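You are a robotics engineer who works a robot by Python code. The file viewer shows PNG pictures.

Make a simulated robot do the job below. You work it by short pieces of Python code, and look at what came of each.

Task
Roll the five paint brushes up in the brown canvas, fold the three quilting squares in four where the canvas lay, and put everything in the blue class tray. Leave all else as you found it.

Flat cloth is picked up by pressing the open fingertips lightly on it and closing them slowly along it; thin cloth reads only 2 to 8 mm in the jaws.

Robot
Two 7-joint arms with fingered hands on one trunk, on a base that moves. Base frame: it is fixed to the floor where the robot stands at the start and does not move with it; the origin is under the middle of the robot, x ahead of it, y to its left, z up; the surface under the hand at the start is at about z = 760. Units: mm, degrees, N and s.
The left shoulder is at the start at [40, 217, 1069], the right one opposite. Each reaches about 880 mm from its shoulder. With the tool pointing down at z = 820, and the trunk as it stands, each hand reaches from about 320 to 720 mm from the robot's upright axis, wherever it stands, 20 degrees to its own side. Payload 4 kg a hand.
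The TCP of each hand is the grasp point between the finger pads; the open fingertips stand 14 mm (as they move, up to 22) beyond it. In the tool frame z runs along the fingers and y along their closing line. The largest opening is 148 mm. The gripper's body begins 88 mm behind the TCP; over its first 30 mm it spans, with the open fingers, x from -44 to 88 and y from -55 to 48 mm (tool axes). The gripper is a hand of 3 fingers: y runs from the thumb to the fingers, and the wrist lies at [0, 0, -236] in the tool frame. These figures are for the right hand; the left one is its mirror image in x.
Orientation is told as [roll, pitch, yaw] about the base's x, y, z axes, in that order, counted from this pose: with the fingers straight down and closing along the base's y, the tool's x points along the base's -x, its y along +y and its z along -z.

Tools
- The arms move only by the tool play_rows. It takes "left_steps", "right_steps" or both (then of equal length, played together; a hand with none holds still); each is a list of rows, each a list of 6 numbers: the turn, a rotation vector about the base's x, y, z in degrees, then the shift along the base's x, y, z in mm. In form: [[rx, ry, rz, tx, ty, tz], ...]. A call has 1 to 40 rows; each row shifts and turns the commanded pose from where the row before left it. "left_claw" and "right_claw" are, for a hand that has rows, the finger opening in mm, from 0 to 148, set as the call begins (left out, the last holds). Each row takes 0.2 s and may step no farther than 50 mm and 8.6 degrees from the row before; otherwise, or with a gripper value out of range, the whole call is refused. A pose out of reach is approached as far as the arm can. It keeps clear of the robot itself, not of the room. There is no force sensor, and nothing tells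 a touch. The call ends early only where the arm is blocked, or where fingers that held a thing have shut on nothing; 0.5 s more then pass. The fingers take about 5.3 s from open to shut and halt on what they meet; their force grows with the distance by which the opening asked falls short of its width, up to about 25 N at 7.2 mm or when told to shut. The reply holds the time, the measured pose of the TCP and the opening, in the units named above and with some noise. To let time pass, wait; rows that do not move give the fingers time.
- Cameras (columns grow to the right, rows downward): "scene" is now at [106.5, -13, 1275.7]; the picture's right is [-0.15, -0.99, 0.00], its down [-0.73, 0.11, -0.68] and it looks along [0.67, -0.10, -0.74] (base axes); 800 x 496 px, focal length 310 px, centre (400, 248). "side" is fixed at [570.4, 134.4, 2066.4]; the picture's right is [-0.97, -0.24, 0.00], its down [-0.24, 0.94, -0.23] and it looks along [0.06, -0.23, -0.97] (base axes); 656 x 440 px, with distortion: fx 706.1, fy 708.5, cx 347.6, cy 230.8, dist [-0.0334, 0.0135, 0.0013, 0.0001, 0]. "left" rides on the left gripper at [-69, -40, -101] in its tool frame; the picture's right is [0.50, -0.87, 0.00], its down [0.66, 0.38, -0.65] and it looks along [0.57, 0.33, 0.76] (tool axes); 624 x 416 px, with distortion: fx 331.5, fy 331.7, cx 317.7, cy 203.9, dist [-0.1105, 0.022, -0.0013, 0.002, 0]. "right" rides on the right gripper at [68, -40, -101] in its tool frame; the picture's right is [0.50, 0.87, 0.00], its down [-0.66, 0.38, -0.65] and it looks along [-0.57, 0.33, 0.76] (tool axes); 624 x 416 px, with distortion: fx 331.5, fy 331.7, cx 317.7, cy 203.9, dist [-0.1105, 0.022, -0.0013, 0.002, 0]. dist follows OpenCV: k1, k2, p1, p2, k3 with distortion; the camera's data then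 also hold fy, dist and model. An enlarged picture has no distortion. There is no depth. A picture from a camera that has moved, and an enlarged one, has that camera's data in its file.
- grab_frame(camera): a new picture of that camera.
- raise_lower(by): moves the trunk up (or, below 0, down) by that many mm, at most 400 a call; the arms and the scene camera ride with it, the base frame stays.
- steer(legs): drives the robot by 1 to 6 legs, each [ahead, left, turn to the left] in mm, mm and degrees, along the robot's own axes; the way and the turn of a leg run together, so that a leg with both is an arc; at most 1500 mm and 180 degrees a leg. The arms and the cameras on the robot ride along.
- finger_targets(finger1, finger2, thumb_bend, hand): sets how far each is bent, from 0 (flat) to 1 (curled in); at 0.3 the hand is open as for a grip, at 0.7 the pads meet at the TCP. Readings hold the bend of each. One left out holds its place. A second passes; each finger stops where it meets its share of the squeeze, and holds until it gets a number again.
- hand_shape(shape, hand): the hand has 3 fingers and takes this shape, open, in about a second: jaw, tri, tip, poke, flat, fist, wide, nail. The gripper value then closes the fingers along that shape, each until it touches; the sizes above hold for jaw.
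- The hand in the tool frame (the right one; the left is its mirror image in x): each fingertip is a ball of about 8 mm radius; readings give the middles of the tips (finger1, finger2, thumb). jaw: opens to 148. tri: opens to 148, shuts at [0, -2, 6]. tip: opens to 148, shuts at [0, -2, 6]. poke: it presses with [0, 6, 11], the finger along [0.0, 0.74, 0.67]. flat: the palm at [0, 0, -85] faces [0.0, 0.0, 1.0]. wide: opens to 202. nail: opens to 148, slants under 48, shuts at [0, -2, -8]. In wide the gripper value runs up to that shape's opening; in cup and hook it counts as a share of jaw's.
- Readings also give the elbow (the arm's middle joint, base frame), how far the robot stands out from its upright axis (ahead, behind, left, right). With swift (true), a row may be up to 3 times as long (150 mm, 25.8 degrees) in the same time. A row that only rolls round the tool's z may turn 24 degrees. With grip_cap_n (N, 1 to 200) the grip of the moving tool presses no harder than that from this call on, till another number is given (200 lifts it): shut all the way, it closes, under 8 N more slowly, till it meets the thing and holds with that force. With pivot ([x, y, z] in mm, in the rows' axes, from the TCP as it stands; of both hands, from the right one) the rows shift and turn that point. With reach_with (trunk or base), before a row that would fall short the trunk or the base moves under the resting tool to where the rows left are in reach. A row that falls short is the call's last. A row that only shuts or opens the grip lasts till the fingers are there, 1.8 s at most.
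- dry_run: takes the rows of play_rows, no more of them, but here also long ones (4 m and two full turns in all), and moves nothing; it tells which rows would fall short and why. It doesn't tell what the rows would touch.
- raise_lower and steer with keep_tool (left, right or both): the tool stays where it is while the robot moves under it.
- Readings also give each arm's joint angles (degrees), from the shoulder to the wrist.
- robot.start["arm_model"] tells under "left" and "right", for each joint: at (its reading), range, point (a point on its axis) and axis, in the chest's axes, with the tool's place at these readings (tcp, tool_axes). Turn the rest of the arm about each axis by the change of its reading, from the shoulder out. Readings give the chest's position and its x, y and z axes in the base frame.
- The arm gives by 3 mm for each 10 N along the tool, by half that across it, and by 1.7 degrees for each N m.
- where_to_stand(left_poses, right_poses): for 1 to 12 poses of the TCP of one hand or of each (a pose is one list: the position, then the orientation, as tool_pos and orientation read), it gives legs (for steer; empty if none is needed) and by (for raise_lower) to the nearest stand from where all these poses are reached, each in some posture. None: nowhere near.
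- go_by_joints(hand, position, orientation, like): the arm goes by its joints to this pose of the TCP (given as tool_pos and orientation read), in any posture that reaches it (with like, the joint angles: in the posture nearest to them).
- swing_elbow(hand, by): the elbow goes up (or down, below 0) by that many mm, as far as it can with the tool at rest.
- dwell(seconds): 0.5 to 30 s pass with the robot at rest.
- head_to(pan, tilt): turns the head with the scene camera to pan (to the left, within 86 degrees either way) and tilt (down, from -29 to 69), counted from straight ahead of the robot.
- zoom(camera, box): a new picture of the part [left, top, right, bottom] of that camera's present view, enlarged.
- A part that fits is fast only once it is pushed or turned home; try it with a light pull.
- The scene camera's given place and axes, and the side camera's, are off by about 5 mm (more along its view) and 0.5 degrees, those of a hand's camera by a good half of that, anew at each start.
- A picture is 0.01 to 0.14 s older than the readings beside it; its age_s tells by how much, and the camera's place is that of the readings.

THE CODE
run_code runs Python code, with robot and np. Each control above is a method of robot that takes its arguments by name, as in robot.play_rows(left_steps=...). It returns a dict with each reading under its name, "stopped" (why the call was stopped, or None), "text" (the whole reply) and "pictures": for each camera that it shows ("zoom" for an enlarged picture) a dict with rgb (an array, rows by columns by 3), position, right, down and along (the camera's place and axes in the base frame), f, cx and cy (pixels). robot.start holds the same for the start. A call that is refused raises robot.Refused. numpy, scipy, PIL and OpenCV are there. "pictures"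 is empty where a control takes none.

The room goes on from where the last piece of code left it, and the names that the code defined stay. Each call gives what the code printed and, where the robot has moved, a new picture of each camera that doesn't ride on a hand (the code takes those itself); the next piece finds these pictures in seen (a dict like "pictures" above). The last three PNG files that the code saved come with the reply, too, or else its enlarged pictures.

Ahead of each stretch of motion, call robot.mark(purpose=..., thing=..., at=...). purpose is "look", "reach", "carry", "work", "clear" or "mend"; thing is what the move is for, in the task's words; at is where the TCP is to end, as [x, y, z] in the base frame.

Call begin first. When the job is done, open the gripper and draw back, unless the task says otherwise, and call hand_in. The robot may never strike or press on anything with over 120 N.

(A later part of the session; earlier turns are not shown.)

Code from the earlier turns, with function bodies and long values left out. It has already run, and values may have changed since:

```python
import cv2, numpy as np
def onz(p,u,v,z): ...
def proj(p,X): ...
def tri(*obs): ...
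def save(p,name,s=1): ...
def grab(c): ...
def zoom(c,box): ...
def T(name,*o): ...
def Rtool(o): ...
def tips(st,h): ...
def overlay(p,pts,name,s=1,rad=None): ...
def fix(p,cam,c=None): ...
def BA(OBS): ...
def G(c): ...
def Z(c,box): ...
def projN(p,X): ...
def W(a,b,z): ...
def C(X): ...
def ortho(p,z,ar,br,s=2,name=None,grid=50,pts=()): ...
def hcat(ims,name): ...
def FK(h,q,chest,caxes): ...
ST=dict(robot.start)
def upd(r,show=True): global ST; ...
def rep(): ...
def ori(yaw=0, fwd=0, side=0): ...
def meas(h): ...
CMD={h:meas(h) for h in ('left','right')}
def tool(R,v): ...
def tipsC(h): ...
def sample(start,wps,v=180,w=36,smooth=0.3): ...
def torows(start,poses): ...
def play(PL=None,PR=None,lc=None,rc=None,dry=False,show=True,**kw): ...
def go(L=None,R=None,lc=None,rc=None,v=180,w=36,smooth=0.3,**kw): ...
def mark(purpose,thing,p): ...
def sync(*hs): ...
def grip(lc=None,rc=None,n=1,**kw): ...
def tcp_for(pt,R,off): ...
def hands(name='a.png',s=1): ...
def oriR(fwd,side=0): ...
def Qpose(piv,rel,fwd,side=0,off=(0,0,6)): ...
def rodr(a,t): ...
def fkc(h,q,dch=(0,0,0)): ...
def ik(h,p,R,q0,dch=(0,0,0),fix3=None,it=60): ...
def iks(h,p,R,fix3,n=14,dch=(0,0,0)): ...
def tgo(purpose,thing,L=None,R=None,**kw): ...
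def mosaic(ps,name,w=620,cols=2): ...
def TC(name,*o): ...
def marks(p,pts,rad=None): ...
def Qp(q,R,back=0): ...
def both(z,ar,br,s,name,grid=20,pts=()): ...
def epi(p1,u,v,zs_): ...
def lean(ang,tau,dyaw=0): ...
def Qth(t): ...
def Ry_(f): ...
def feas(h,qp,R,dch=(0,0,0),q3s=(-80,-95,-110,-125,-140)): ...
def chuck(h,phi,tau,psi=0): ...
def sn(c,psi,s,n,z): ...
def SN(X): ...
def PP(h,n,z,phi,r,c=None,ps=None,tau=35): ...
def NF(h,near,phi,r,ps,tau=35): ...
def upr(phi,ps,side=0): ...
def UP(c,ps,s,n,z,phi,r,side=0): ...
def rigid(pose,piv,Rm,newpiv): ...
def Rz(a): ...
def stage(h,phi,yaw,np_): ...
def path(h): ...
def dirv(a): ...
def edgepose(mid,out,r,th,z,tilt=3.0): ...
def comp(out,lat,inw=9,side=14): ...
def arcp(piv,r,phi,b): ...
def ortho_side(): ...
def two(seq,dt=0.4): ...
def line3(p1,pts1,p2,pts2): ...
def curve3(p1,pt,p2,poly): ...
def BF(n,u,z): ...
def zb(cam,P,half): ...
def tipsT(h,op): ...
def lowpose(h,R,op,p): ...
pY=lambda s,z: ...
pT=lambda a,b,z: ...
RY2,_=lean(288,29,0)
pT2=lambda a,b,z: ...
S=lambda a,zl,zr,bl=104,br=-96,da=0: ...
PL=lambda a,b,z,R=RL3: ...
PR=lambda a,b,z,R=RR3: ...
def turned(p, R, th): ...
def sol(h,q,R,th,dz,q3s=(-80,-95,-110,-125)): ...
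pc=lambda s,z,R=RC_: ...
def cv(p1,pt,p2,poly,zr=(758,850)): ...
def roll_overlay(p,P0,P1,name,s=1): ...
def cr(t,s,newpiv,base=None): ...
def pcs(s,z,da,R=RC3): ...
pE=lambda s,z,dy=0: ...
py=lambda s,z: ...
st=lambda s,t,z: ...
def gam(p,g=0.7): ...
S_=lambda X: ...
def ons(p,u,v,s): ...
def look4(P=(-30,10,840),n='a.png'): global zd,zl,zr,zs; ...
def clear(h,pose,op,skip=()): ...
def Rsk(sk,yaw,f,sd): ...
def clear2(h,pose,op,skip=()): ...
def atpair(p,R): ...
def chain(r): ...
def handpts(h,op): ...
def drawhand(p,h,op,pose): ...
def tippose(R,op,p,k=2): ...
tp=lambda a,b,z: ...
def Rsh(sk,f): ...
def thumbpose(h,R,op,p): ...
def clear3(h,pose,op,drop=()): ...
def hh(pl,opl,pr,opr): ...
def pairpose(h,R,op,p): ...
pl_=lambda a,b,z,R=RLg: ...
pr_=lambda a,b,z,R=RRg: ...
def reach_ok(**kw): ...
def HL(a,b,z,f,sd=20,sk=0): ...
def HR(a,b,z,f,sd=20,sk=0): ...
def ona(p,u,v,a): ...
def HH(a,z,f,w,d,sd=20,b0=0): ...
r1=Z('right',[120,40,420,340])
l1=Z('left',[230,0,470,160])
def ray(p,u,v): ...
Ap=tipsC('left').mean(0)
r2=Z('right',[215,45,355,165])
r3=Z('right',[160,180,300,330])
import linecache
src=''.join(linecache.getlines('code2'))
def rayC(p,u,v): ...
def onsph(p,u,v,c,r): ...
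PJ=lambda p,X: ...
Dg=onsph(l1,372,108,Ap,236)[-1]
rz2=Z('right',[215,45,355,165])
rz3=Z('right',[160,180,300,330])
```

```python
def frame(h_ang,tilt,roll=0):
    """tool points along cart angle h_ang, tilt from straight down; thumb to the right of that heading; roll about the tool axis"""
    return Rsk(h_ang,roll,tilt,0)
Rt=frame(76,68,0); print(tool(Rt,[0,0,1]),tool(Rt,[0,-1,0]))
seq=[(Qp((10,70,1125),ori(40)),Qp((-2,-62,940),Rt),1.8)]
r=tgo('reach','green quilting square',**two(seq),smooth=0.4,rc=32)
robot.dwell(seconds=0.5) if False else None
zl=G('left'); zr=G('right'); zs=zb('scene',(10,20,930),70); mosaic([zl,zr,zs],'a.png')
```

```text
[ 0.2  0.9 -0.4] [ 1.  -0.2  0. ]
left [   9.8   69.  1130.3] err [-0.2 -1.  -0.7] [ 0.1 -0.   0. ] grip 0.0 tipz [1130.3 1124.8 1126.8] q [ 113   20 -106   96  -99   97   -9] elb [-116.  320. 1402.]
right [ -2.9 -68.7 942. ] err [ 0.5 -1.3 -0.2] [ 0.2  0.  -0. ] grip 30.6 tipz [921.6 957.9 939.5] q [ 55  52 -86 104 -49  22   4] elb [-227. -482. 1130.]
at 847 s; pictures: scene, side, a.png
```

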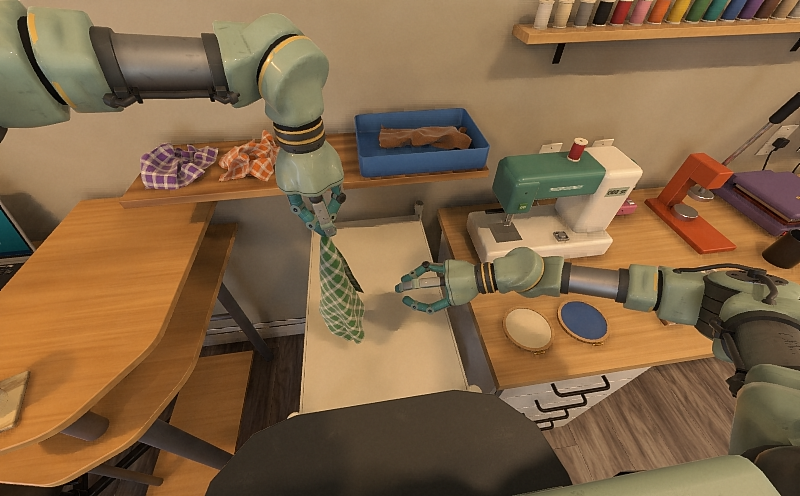

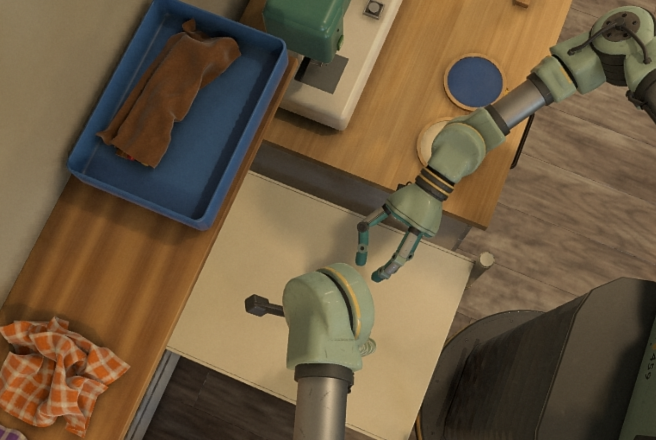

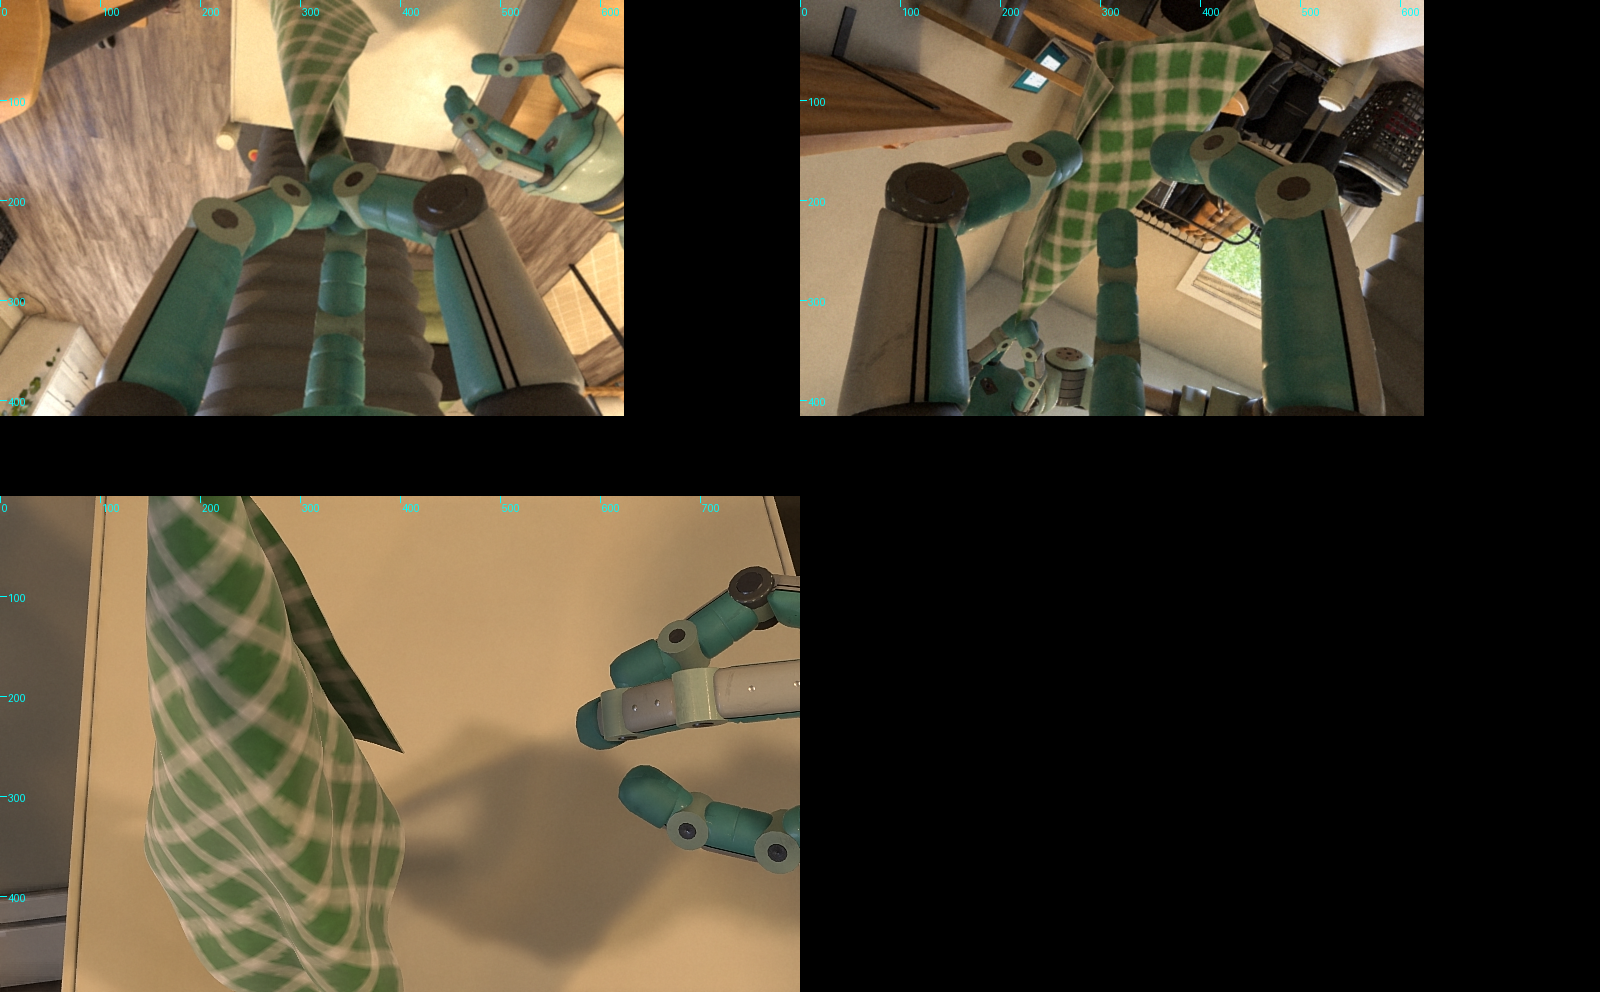

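```python
l1=Z('left',[250,0,460,140]); r1=Z('right',[220,10,430,150]); s1=zb('scene',(20,30,910),35); mosaic([gam(l1),gam(r1),s1],'a.png')
```

```text
at 848 s; pictures: a.png
```

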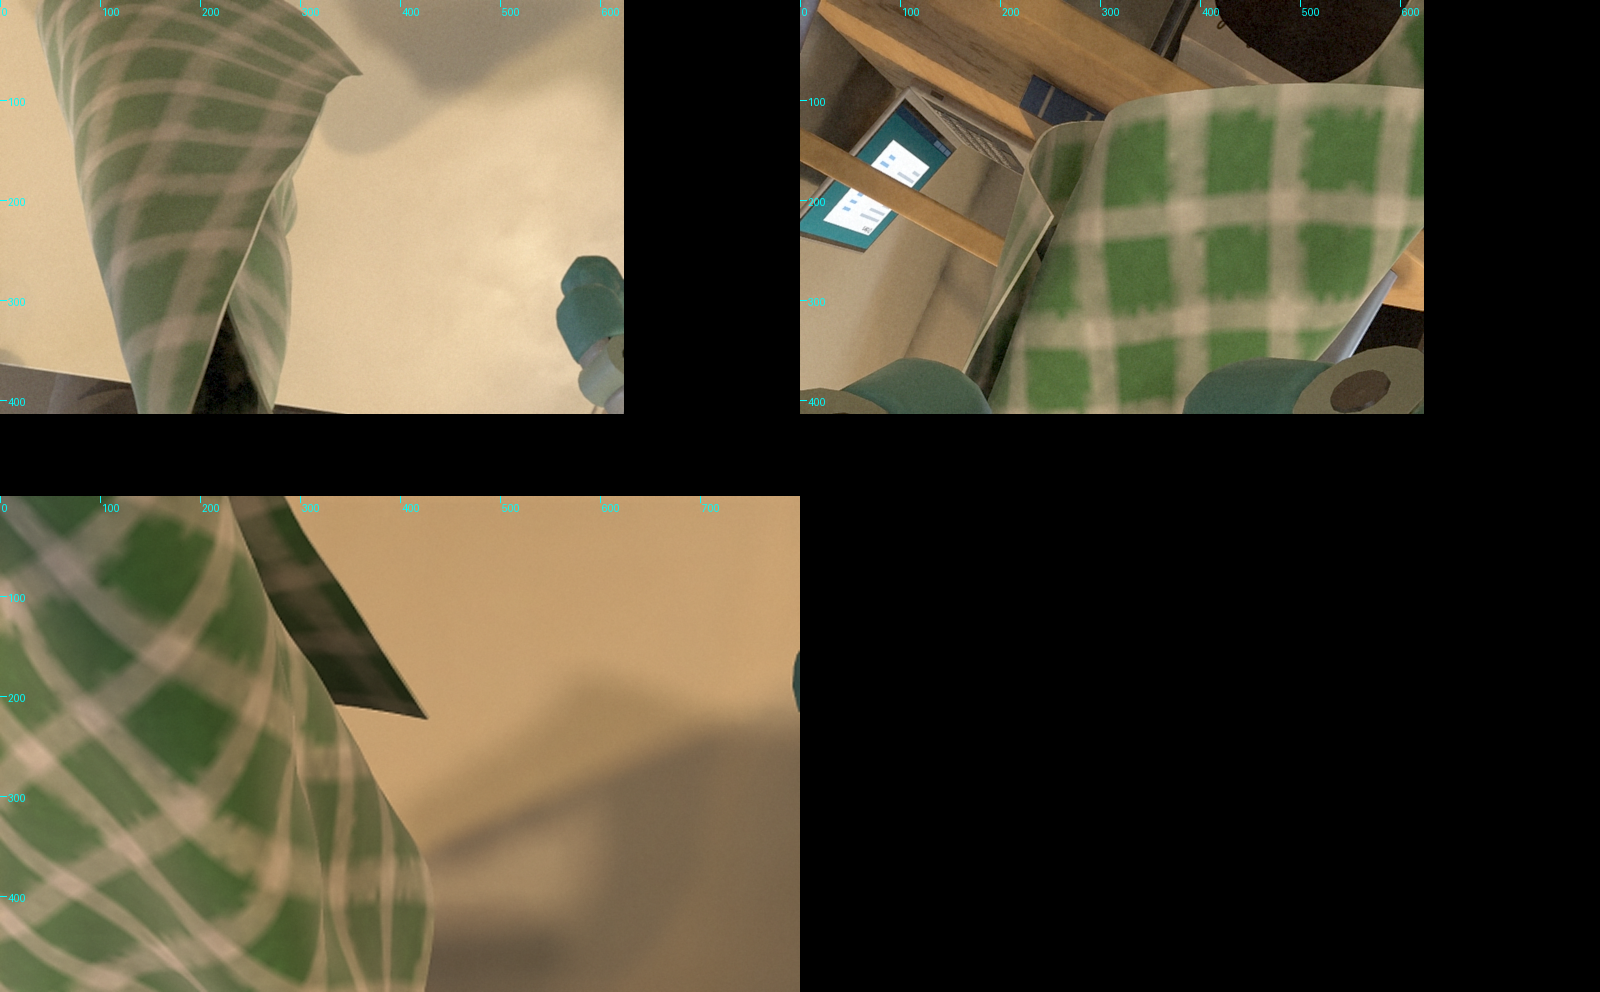

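```python
Dg=TC('D',(l1,362,73),(r1,253,215),(s1,428,222)); TC('D',(l1,362,73),(r1,253,215))
print('side',cv(s1,(345,90),r1,[(253,215),(170,365)],(880,1000)), cv(s1,(290,5),r1,[(253,215),(170,365)],(880,1050)))
print('bottom',cv(s1,(340,208),r1,[(253,215),(228,170),(238,130),(275,120)],(860,930)),cv(s1,(340,208),l1,[(362,73),(330,38),(285,0)],(860,930)))
print('inner',[cv(s1,uv,l1,[(290,170),(298,210),(288,240),(290,300),(275,400)],(840,1100)) for uv in [(380,290),(330,200),(275,110)]])
```

```text
D [ 31.7  24.1 904.1] [0.6, 0.8, 1.0]
D [ 32.   23.5 904.5] [0.3, 0.3]
side (np.float64(0.2), array([ 36.3,  36.8, 942.2])) (np.float64(57.9), array([ 49.1,  45.5, 953.8]))
bottom (np.float64(0.0), array([ 45.5,  42.9, 891.5])) (np.float64(0.3), array([ 41.7,  42.5, 896.8]))
inner [(np.float64(16.8), array([ -3.5,  32.6, 932.8])), (np.float64(6.7), array([  2.4,  39.3, 954.5])), (np.float64(0.0), array([ 15.3,  47.5, 966. ]))]
at 848 s; pictures: none, as the robot has not moved
```

```python
Rt=frame(68,68,0); Pg=np.array([40.5,42.5,915.])+[-0.5,1.3,0.2]
Rw=[(*Qp(Pg-dirv(60)*45+[0,0,8],Rt),110),(*Qp(Pg,Rt),55)]
r=tgo('reach','green quilting square',R=Rw,smooth=0.25)
r1=Z('right',[180,60,460,300]); s1=zb('scene',(30,30,915),35)
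print(tipsC('right')); mosaic([gam(r1),s1],'a.png')
```

```text
right [ 39.1  37.8 917.3] err [ 1.2 -0.9 -0.1] [ 0.3 -0.  -0.1] grip 30.6 tipz [896.9 933.2 914.8] q [  64   35 -103   98  -44   -5   21] elb [-150. -395. 1129.]
[[ 27.6  40.3 896.9]
 [ 33.   53.8 933.2]
 [ 64.   33.5 914.8]]
at 851 s; pictures: scene, side, a.png
```

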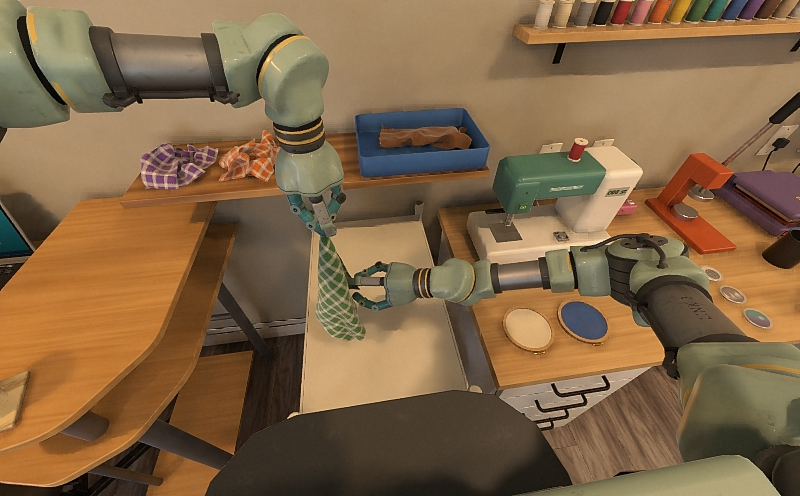

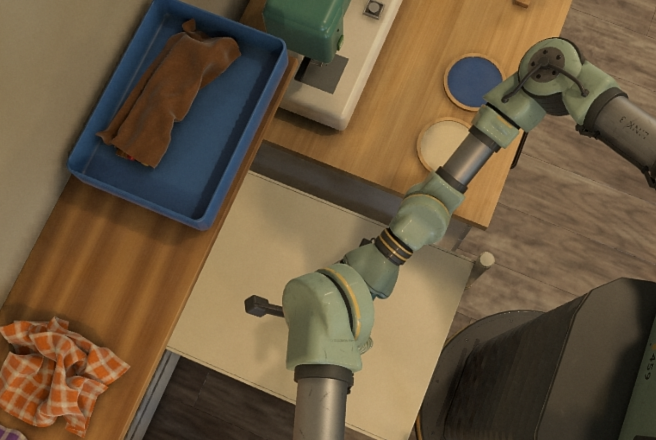

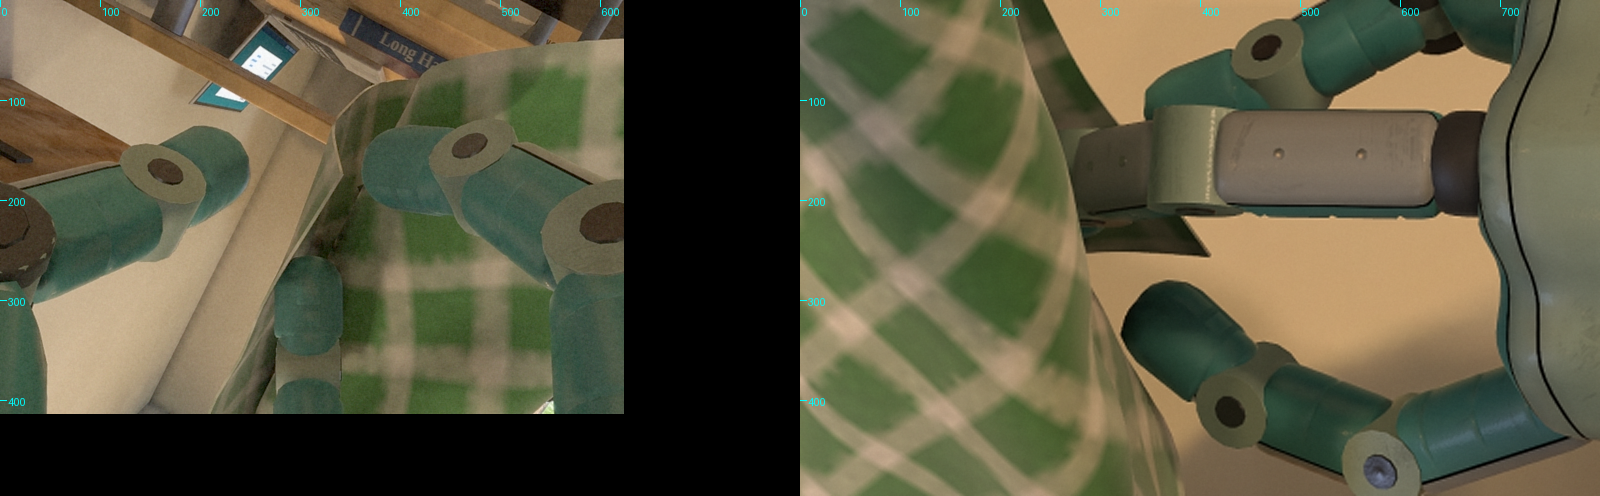

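```python
D2=TC('D',(r1,342,176),(s1,410,256)); sh=D2-Dg; print(sh)
sh=np.clip(sh,-8,8)
r=tgo('work','green quilting square',R=[(*Qp(Pg+sh+[-1,0,0],Rt),25),('wait',1.0)],rc=0,grip_cap_n=12,smooth=0.1)
print(ST['right_fingertips'])
r1=Z('right',[180,60,460,300]); s1=zb('scene',(30,30,915),35); mosaic([gam(r1),s1],'a.png')
```

```text
D [ 38.7  30.6 902.8] [0.6, 0.6]
[ 7.   6.6 -1.3]
right [ 44.5  44.6 915.9] err [ 0.6 -0.6 -0.2] [ 0.3 -0.  -0. ] grip 0.0 tipz [907.5 919.3 913.1] q [  64   34 -103   96  -44   -4   21] elb [-147. -388. 1126.]
[[6.1, 4.3, 7.5], [-6.9, 5.8, 8.3], [0.1, -5.1, 7.4]]
at 854 s; pictures: scene, side, a.png
```

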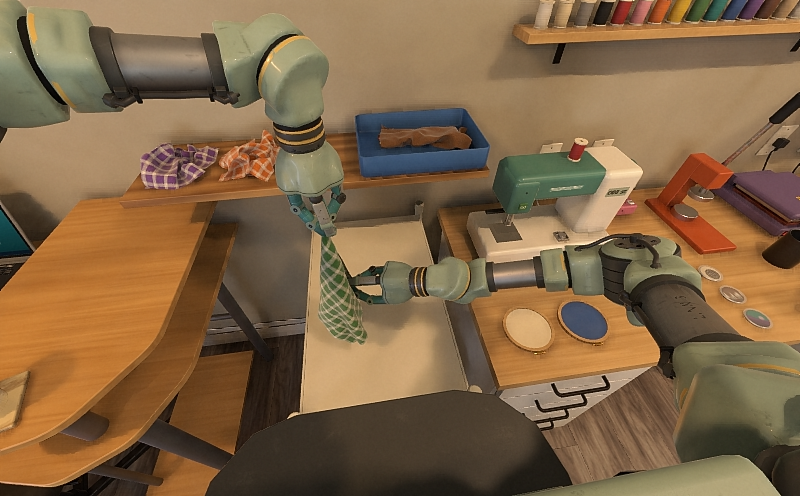

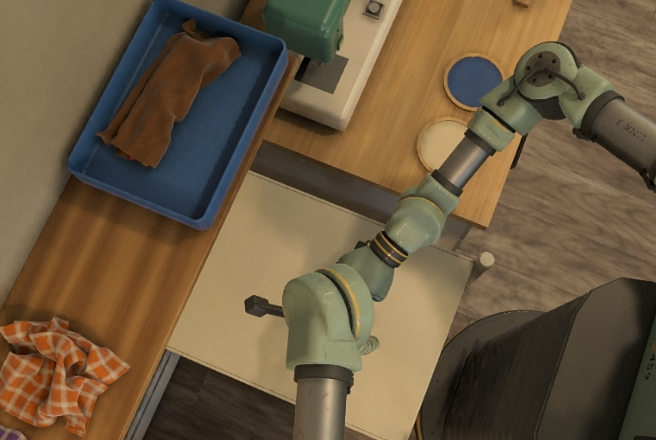

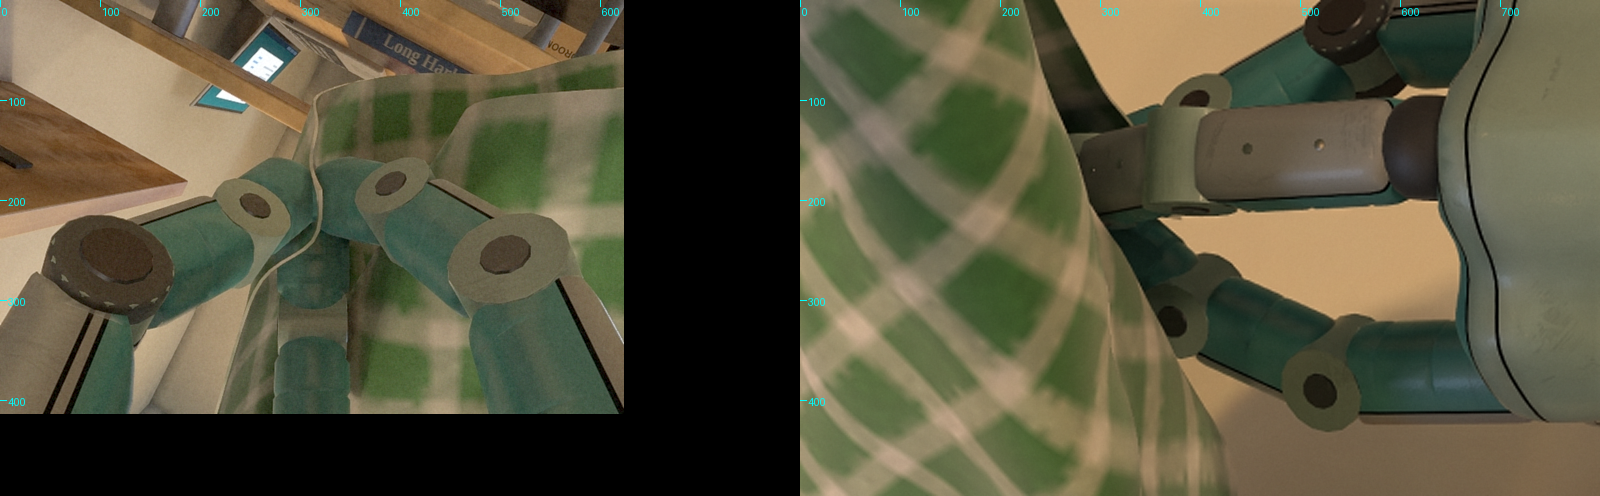

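```python
def HLy(a,b,z,f,sd=20,yaw=-55,sk=0): return Qp((a,b,z),Rsk(sk,yaw,f,-sd))
seq=[(HLy(8,72,1120,0,3,20),Qp((32,5,945),frame(72,60)),0.7),
     (HLy(-10,85,1095,2,10,-20),Qp((0,-62,990),frame(76,42)),1.0),
     (HLy(-50,97,1040,6,18,-55),HR(-50,-95,1040,6,22),1.1)]
kw=two(seq); SL=sample(CMD['left'],kw['L'],smooth=0.4); SR=sample(CMD['right'],kw['R'],smooth=0.4)
print([round(np.linalg.norm(a[0]+tool(a[1],[0,0,6])-b[0]-tool(b[1],[0,0,6]))) for a,b in zip(SL,SR)], min(hh(a,0,b,0) for a,b in zip(SL,SR)))
r=tgo('mend','green quilting square',**kw,smooth=0.4)
zl=G('left'); zr=G('right'); zs=zb('scene',(-50,0,950),85); zd=zb('side',(-50,0,1020),90); mosaic([zl,zr,zs,zd],'a.png')
print(ST['left_fingertips'],ST['right_fingertips'])
```

```text
[212, 206, 198, 192, 186, 181, 178, 177, 179, 180, 179, 178, 180, 184, 189, 191] 112
left [ -50.3   97.4 1045.3] err [ 0.3 -1.4 -0.4] [ 0.   0.4 -0.1] grip 0.0 tipz [1042.2 1038.6 1042.6] q [ 103   40 -107  123 -108   69  -84] elb [-152.  434. 1329.]
right [ -49.7  -98.2 1045.8] err [ 0.9 -0.9  0.3] [0.3 0.3 0.1] grip 0.0 tipz [1036.8 1039.2 1039.5] q [ 127   31 -144  125  -84   29   65] elb [-161. -383. 1447.]
[[10.9, 5.0, -0.8], [9.8, -9.3, 4.8], [0.1, -0.4, 2.9]] [[6.4, 3.7, 6.8], [-5.3, 7.3, 8.5], [0.1, -5.1, 7.4]]
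at 860 s; pictures: scene, side, a.png
```

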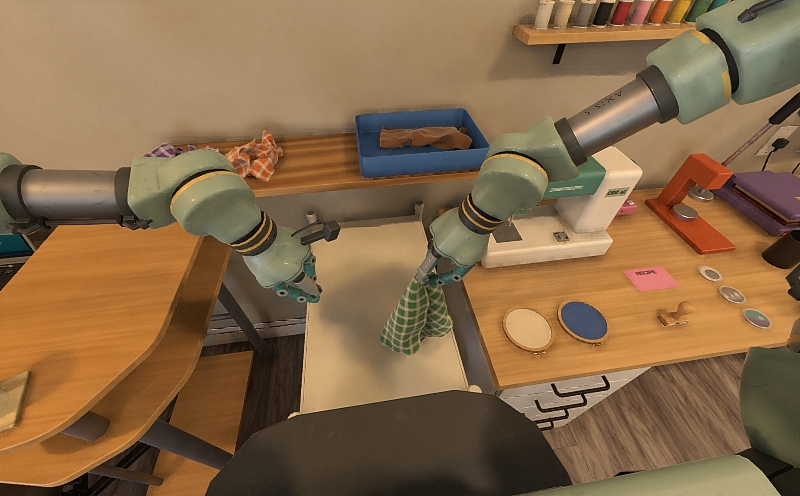

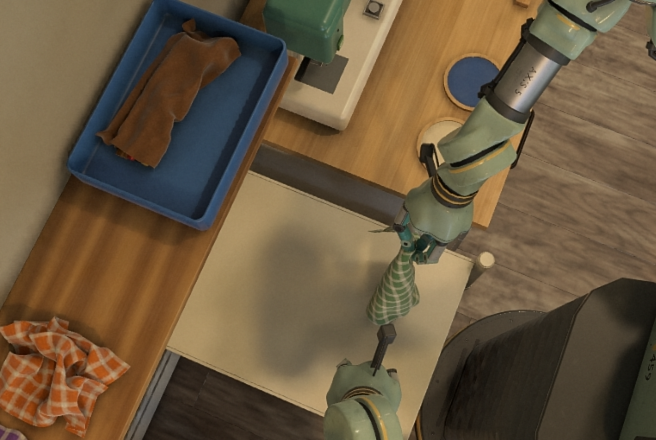

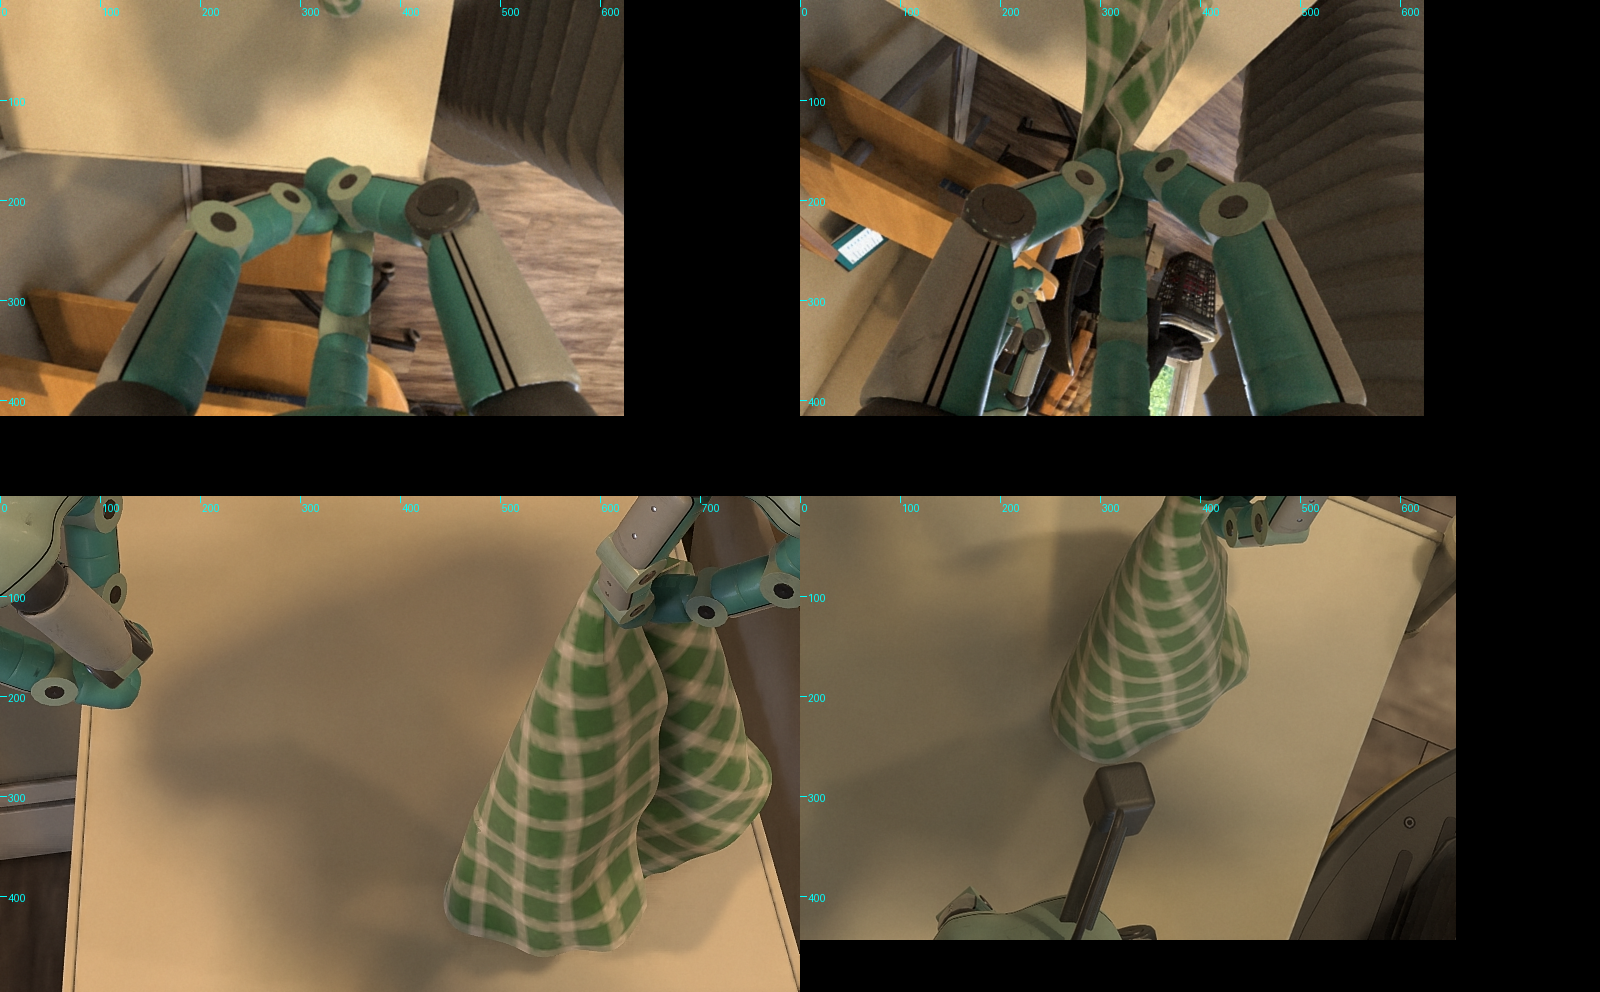

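```python
def frameL(h_ang,tilt): return Rsk(h_ang,180,tilt,0)
RwL=frameL(-85,58); print(tool(RwL,[0,0,1]),tool(RwL,[0,-1,0]))
seq=[(HLy(-30,115,1010,3,28,10),HR(-20,-80,1090,2,10),1.3),(Qp((-5,120,950),RwL),HR(5,-65,1128,0,0),1.6)]
kw=two(seq); SL=sample(CMD['left'],kw['L'],smooth=0.4); SR=sample(CMD['right'],kw['R'],smooth=0.4)
print(min(hh(a,32,b,0) for a,b in zip(SL,SR)))
r=tgo('mend','green quilting square',**kw,smooth=0.4,lc=32)
zl=G('left'); zr=G('right'); zs=zb('scene',(5,-40,950),100); zd=zb('side',(0,-50,950),110); mosaic([zl,zr,zs,zd],'a.png')
print(ST['left_fingertips'],ST['right_fingertips'])
```

```text
[ 0.1 -0.8 -0.5] [1.  0.1 0. ]
111
left [ -5.1 125.6 953.6] err [0.3 0.6 0.4] [-0.   0.1  0.1] grip 31.9 tipz [933.5 968.  950.8] q [ 63  53 -86  99 -64  45   6] elb [-231.  497. 1162.]
right [   5.6  -65.3 1133.9] err [ 0.6 -0.3 -0.1] [ 0.  -0.1  0.1] grip 0.0 tipz [1127.1 1125.4 1126.5] q [ 129   15 -129   98  -73   75   41] elb [-144. -282. 1479.]
[[-20.7, 11.6, 4.9], [20.8, 12.8, 6.1], [0.3, -24.3, 5.7]] [[6.4, 3.7, 6.8], [-5.3, 7.3, 8.5], [0.1, -5.1, 7.4]]
at 869 s; pictures: scene, side, a.png
```

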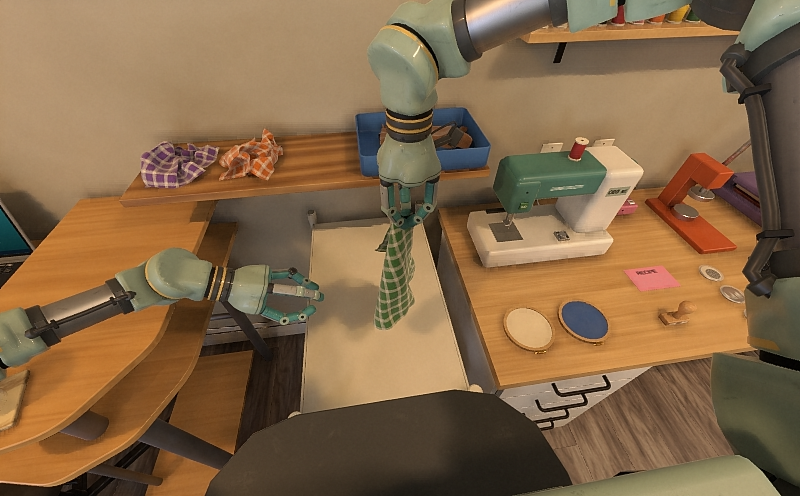

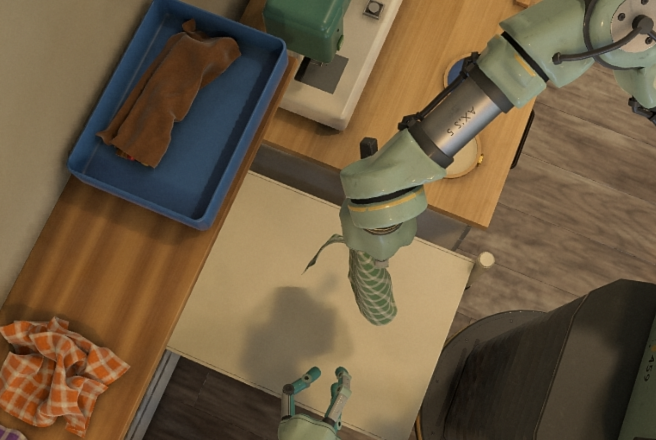

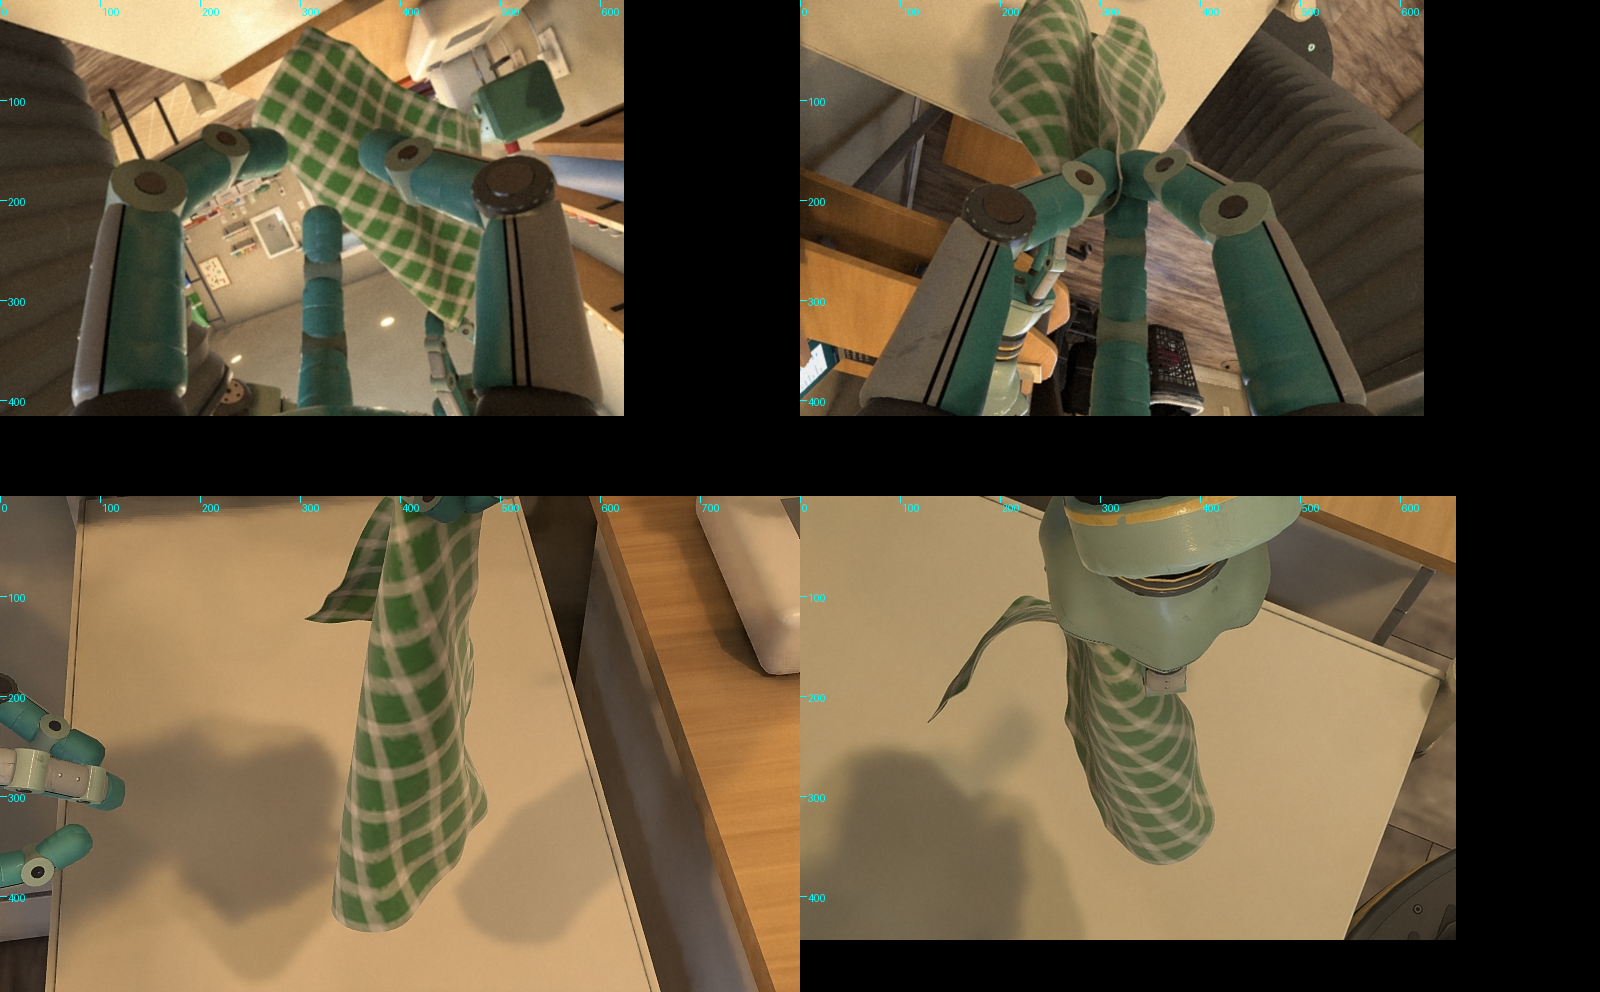

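```python
s1=zb('scene',(95,-45,905),30); d1=zb('side',(95,-55,905),50); l1=Z('left',[360,60,600,220]); mosaic([s1,d1,l1],'a.png')
```

```text
at 871 s; pictures: a.png
```

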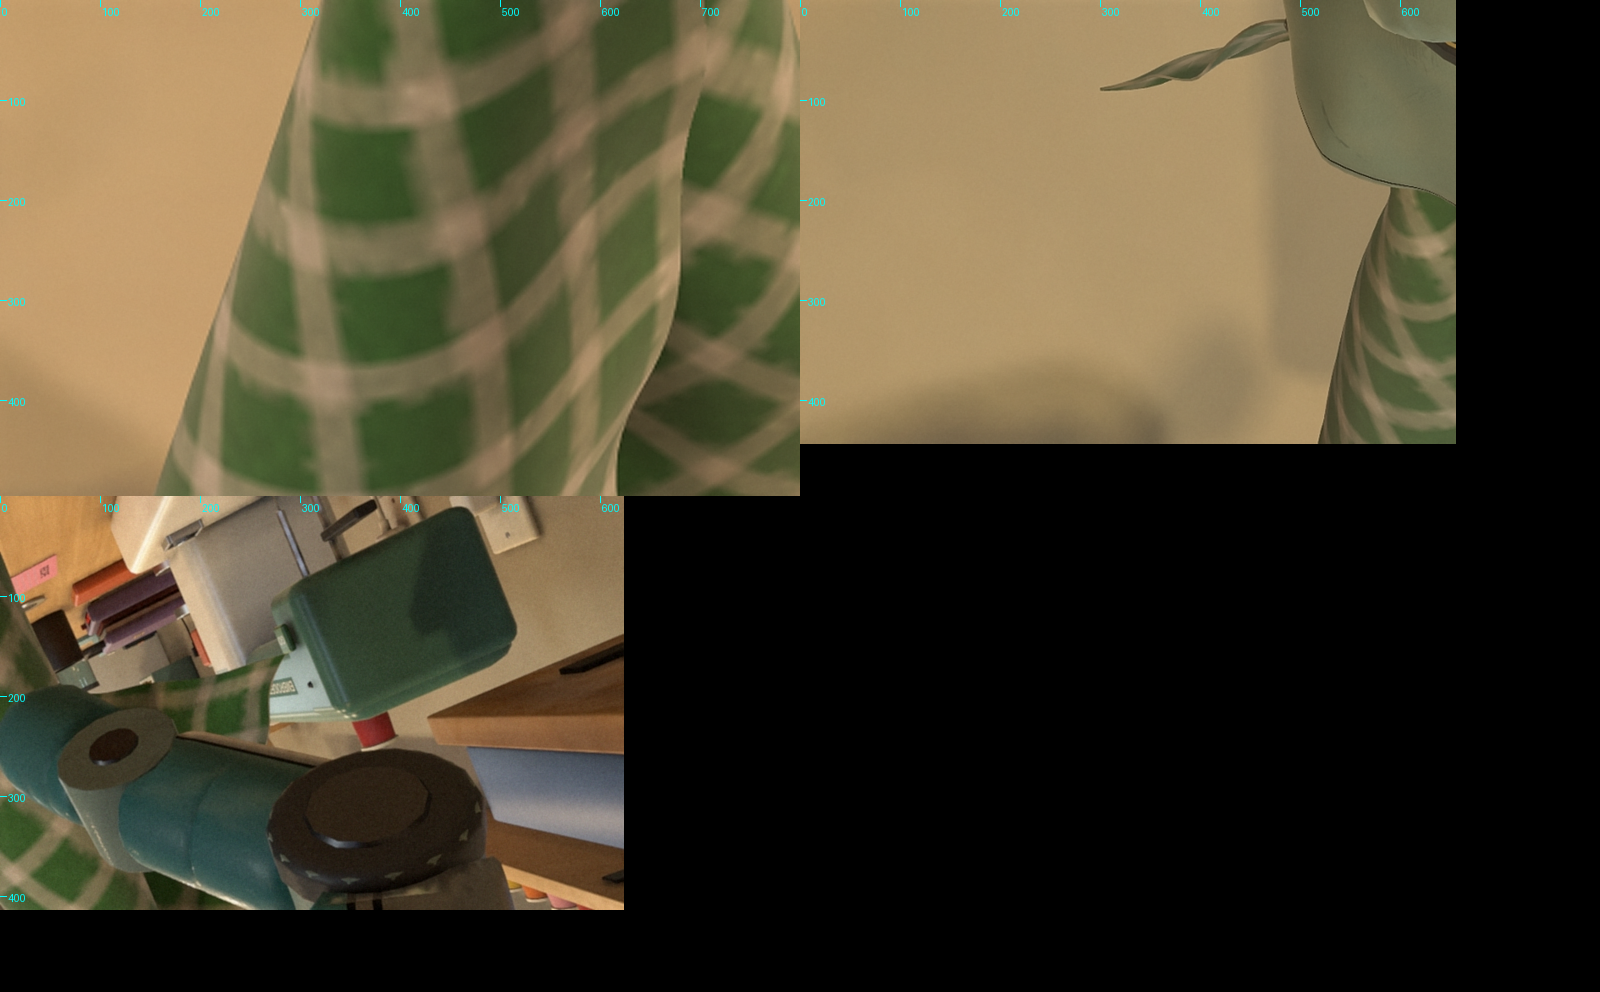

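```python
zl=G('left'); zr=G('right'); zs=zb('scene',(5,-50,950),100); zd=zb('side',(20,-70,950),110); mosaic([zl,zr,zs,zd],'a.png')
print(TC('C',(l1,283,160),(d1,300,89)))
```

```text
C [109.9 -73.4 960.6] [0.5, 0.5]
[109.9 -73.4 960.6]
at 871 s; pictures: a.png
```

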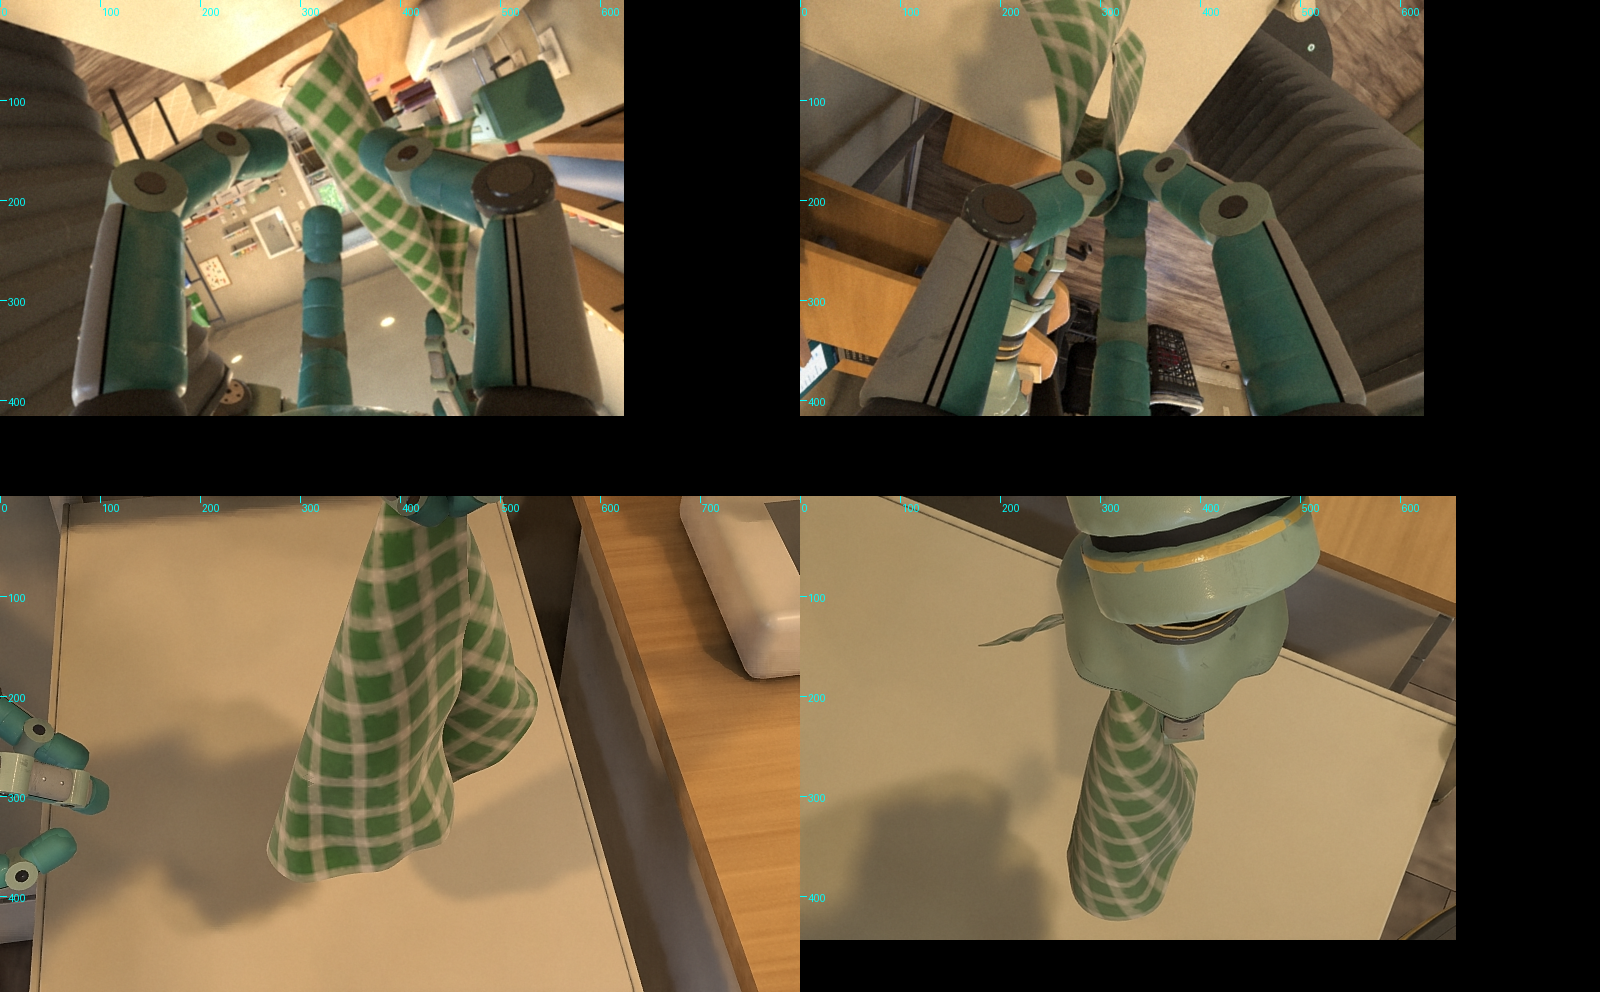

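```python
print([C(onz(d1,*uv,955)).round() for uv in [(300,89),(390,72),(485,28)]])
r=tgo('reach','green quilting square',**two([(Qp((20,118,985),frameL(-88,60)),Qp((0,-75,1128),ori(172)),2.0)]),smooth=0.9)
print(ST['right_fingertips'])
zl=G('left'); zr=G('right'); zs=zb('scene',(15,-10,960),80); zd=zb('side',(20,-10,960),100); mosaic([zl,zr,zs,zd],'a.png')
```

```text
[array([110., -75., 955.]), array([ 92., -87., 955.]), array([  74., -107.,  955.])]
left [ 20.3 123.  988.3] err [ 0.5 -0.2  0.3] [ 0.1 -0.2  0.1] grip 31.9 tipz [ 967.9 1003.2  985.8] q [ 66  51 -84  93 -61  54   0] elb [-214.  486. 1171.]
right [   0.8  -76.7 1133.5] err [ 0.8 -1.7 -0.5] [-0.2  0.3 -0.3] grip 0.0 tipz [1126.1 1127.2 1126.1] q [ 126   19 -124  100  -80   80  -39] elb [-138. -304. 1465.]
[[6.7, 2.9, 7.4], [-3.3, 7.1, 6.3], [0.1, -5.1, 7.4]]
at 875 s; pictures: scene, side, a.png
```

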